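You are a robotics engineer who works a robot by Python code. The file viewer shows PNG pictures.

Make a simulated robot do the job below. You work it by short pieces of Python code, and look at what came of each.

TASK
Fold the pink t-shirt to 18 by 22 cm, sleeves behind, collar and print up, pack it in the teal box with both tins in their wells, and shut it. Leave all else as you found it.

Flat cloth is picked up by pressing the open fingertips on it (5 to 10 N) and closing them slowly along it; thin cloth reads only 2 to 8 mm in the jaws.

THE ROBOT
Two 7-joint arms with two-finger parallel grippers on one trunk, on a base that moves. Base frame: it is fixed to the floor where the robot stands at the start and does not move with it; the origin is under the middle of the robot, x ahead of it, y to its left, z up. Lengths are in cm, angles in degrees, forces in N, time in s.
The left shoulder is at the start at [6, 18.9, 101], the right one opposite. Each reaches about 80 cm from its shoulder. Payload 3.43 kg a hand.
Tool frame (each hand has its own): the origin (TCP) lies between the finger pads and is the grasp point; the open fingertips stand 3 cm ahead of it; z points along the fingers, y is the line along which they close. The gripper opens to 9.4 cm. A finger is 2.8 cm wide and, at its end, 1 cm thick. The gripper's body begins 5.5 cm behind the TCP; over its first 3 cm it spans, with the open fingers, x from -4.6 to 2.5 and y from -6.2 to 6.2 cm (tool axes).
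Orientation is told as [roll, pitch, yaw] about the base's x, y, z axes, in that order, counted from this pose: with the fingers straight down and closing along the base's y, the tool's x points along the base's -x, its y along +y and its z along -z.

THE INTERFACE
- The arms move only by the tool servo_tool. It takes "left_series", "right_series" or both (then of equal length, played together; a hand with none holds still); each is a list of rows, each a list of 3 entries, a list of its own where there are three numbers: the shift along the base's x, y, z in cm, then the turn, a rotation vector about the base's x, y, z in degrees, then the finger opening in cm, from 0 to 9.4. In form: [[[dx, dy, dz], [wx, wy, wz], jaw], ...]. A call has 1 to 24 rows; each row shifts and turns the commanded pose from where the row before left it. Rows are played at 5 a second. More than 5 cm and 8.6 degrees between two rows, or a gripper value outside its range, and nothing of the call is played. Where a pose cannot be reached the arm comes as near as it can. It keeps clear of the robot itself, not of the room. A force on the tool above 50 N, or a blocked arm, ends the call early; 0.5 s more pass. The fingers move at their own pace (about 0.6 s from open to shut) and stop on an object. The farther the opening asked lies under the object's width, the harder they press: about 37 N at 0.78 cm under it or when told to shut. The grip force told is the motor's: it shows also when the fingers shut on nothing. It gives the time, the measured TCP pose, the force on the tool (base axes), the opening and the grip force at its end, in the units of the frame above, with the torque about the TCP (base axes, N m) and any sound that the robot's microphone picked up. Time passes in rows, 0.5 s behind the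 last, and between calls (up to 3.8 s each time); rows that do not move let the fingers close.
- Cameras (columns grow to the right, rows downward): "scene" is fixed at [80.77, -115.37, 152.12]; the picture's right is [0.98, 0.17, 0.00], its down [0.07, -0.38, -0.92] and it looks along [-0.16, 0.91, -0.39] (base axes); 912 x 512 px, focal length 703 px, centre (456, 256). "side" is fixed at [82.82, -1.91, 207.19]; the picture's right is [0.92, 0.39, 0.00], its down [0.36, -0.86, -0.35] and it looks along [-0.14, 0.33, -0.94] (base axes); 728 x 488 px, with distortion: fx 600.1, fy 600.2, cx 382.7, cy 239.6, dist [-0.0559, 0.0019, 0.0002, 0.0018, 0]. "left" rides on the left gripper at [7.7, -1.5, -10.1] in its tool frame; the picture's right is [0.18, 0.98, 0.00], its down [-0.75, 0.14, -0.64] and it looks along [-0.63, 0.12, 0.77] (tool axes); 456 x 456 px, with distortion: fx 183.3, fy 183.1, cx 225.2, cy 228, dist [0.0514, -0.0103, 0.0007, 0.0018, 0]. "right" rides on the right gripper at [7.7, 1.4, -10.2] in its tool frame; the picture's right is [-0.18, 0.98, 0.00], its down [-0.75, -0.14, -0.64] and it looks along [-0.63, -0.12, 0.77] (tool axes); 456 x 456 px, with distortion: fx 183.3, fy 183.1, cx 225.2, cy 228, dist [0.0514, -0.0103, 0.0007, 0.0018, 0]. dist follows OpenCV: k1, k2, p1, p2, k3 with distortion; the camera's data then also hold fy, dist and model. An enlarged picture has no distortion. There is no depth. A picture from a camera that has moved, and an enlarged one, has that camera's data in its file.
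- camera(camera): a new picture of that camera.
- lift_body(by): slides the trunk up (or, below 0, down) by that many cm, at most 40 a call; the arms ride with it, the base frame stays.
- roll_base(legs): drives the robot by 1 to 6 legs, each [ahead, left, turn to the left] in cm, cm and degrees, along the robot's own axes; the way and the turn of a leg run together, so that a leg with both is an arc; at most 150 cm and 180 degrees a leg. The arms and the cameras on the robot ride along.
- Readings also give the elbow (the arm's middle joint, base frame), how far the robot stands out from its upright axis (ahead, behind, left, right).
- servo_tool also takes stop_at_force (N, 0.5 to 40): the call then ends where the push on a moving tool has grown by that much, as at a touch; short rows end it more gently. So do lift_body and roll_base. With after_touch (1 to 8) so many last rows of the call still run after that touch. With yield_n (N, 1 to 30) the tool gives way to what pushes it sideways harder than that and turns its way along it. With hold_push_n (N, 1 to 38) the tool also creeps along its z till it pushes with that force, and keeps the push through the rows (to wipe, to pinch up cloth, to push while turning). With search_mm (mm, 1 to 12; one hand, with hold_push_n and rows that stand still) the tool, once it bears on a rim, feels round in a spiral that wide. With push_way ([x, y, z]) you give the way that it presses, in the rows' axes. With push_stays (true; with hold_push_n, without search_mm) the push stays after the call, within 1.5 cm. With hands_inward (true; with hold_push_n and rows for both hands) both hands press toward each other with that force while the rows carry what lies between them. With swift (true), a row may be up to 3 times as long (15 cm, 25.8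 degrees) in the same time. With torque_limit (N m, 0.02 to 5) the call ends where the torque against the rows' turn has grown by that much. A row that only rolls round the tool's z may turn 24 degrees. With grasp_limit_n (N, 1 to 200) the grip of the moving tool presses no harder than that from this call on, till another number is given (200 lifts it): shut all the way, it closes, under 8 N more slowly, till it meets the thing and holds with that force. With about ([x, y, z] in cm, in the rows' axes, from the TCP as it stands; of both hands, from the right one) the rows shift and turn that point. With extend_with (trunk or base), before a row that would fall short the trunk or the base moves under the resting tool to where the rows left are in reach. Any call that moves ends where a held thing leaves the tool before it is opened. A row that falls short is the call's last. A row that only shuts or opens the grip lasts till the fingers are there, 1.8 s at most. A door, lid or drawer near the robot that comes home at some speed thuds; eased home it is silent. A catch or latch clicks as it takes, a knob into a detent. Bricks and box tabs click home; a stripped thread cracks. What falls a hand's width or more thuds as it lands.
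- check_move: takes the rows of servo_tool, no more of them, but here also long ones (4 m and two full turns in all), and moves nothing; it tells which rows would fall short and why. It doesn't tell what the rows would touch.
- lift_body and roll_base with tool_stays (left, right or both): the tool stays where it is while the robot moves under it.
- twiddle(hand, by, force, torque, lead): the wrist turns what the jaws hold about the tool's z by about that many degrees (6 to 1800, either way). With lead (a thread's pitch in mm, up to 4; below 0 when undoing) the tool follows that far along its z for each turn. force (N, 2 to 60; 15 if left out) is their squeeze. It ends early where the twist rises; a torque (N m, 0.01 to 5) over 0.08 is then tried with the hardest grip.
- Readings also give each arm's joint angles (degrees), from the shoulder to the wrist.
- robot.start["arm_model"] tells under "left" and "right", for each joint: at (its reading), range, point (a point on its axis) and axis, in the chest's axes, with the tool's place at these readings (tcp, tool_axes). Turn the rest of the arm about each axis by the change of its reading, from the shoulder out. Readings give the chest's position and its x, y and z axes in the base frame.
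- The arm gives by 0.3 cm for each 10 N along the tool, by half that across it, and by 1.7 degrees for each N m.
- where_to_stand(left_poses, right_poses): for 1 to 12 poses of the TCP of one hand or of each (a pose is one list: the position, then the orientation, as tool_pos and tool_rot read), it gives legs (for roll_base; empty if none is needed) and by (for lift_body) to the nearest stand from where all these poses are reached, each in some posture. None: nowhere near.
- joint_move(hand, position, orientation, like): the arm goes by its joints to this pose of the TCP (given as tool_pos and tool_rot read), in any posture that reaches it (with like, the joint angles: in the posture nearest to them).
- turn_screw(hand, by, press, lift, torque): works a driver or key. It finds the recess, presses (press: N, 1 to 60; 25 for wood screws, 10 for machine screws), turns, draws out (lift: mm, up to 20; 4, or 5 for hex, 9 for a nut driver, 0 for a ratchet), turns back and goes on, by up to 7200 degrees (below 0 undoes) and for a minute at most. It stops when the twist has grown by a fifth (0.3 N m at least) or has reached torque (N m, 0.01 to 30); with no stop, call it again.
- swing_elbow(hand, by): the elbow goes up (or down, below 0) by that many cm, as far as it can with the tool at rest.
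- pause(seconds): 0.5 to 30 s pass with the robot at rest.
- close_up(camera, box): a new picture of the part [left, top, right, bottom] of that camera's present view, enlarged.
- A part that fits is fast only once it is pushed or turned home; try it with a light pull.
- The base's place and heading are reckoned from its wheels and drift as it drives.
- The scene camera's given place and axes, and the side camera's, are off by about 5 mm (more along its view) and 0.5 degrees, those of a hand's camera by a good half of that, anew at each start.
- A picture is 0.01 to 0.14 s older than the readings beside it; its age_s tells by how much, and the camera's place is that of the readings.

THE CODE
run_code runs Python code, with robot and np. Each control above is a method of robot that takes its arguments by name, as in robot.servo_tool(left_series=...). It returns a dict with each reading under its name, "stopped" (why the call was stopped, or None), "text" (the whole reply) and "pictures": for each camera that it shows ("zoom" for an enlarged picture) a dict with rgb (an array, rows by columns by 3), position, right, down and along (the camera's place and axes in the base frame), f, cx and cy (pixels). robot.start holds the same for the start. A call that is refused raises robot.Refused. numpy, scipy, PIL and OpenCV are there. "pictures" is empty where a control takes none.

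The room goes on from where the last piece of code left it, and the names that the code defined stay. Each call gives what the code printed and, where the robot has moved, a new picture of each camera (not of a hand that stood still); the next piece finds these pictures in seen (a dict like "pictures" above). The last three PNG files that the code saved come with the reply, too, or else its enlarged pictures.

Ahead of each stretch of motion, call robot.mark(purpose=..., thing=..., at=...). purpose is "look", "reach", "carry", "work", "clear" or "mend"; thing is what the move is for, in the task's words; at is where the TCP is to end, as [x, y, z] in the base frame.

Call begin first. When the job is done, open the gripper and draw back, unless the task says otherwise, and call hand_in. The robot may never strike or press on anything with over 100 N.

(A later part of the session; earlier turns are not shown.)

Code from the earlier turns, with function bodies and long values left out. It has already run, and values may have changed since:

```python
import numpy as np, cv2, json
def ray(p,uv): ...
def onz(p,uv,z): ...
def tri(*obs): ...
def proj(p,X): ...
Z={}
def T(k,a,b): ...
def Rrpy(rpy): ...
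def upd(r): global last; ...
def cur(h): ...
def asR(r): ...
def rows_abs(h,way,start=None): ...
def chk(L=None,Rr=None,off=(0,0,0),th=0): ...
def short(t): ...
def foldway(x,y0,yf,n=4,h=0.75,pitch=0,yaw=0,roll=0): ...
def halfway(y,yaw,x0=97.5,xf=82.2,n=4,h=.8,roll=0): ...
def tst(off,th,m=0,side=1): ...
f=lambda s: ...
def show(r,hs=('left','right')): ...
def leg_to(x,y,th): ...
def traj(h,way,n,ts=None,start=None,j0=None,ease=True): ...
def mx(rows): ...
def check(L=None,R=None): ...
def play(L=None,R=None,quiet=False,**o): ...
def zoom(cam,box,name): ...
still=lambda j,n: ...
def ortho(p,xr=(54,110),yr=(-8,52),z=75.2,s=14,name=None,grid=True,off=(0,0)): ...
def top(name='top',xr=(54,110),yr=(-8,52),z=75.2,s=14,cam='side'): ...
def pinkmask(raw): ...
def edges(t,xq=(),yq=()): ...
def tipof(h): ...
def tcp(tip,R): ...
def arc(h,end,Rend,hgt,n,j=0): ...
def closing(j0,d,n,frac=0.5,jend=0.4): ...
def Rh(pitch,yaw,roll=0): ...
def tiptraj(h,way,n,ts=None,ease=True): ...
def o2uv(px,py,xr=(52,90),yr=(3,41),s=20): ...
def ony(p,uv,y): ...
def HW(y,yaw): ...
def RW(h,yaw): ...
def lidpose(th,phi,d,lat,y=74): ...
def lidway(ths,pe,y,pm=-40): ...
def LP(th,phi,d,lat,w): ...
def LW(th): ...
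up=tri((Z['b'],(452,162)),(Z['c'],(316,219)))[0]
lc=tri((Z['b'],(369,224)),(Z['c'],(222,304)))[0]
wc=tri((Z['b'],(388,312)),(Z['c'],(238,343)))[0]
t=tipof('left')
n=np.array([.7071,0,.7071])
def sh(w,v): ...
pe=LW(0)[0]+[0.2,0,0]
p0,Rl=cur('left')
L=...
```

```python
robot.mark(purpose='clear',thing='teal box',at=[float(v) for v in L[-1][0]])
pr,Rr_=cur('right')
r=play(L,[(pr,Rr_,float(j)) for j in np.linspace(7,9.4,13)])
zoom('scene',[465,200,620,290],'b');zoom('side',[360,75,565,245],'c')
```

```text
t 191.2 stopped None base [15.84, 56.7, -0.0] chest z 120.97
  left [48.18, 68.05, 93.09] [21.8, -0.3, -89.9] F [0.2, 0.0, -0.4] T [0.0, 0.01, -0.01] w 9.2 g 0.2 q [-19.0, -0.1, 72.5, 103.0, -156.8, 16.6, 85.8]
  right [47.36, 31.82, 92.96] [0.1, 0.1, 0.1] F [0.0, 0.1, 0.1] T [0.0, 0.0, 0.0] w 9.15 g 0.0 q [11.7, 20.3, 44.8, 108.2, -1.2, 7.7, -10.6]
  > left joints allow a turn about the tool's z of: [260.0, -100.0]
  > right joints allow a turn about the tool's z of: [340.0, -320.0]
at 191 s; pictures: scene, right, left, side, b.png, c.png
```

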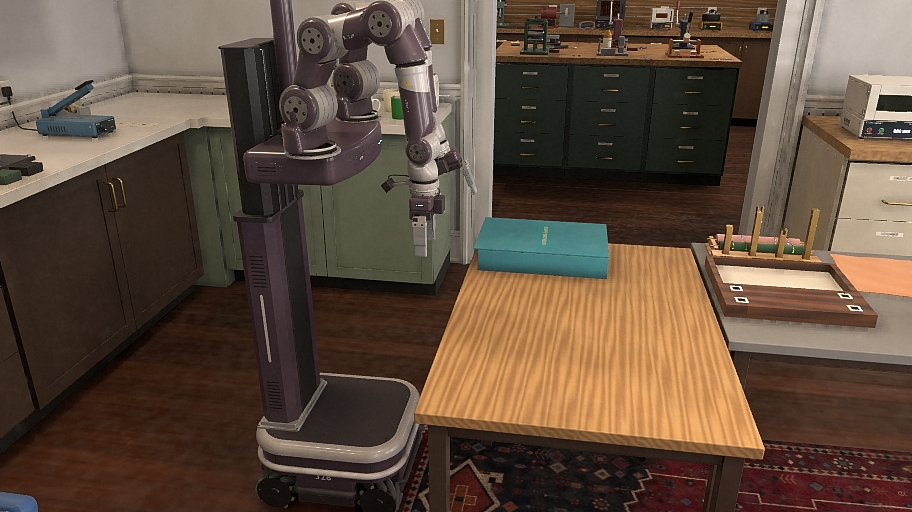

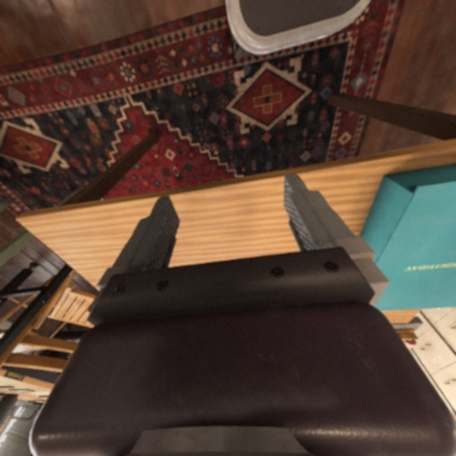

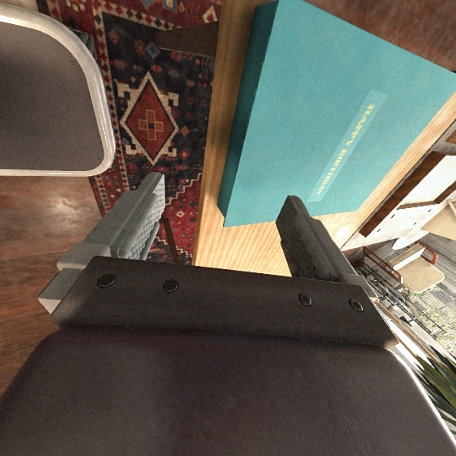

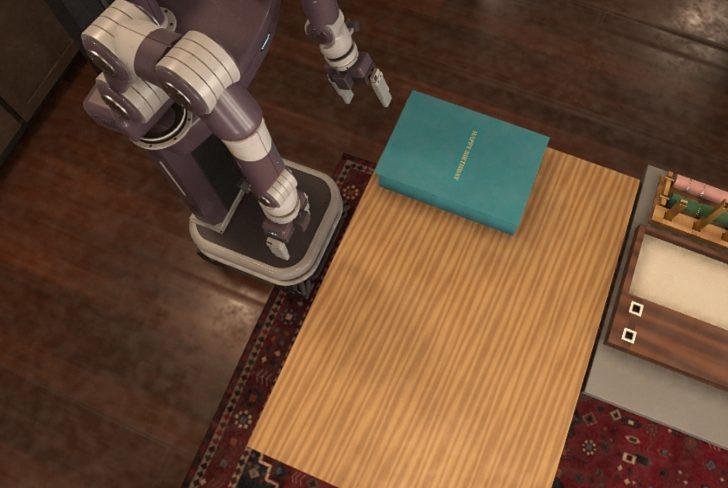

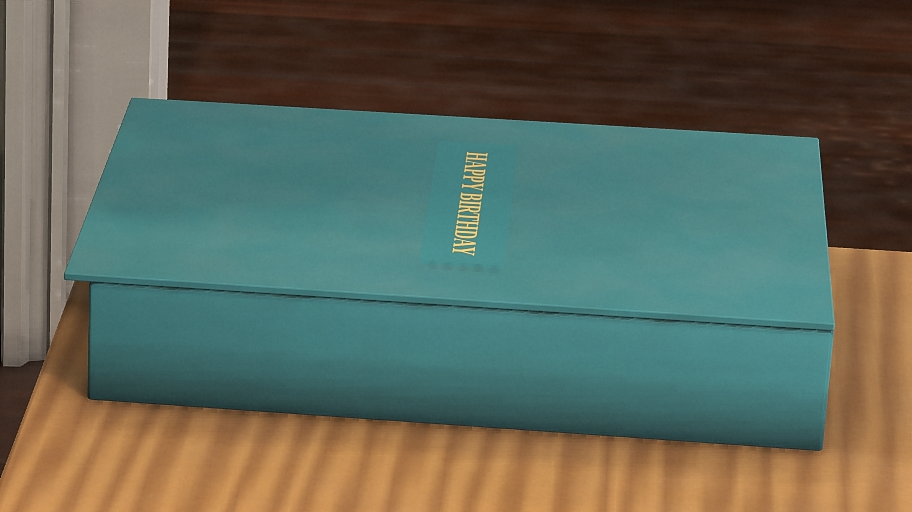

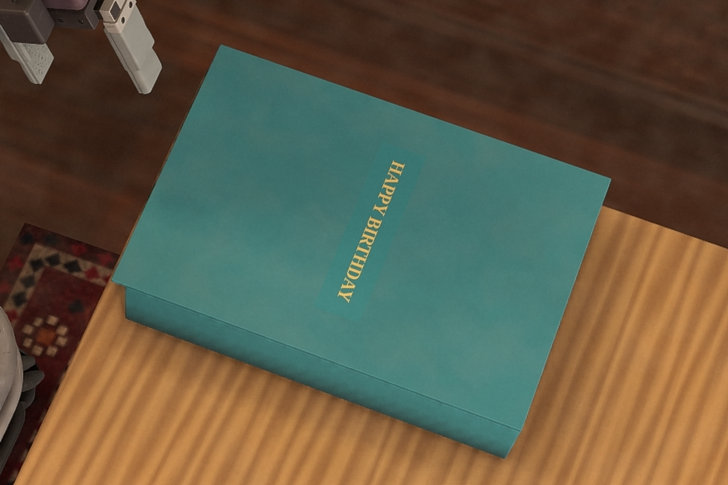

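Request:
hand_in()

```text
Handed in.
```

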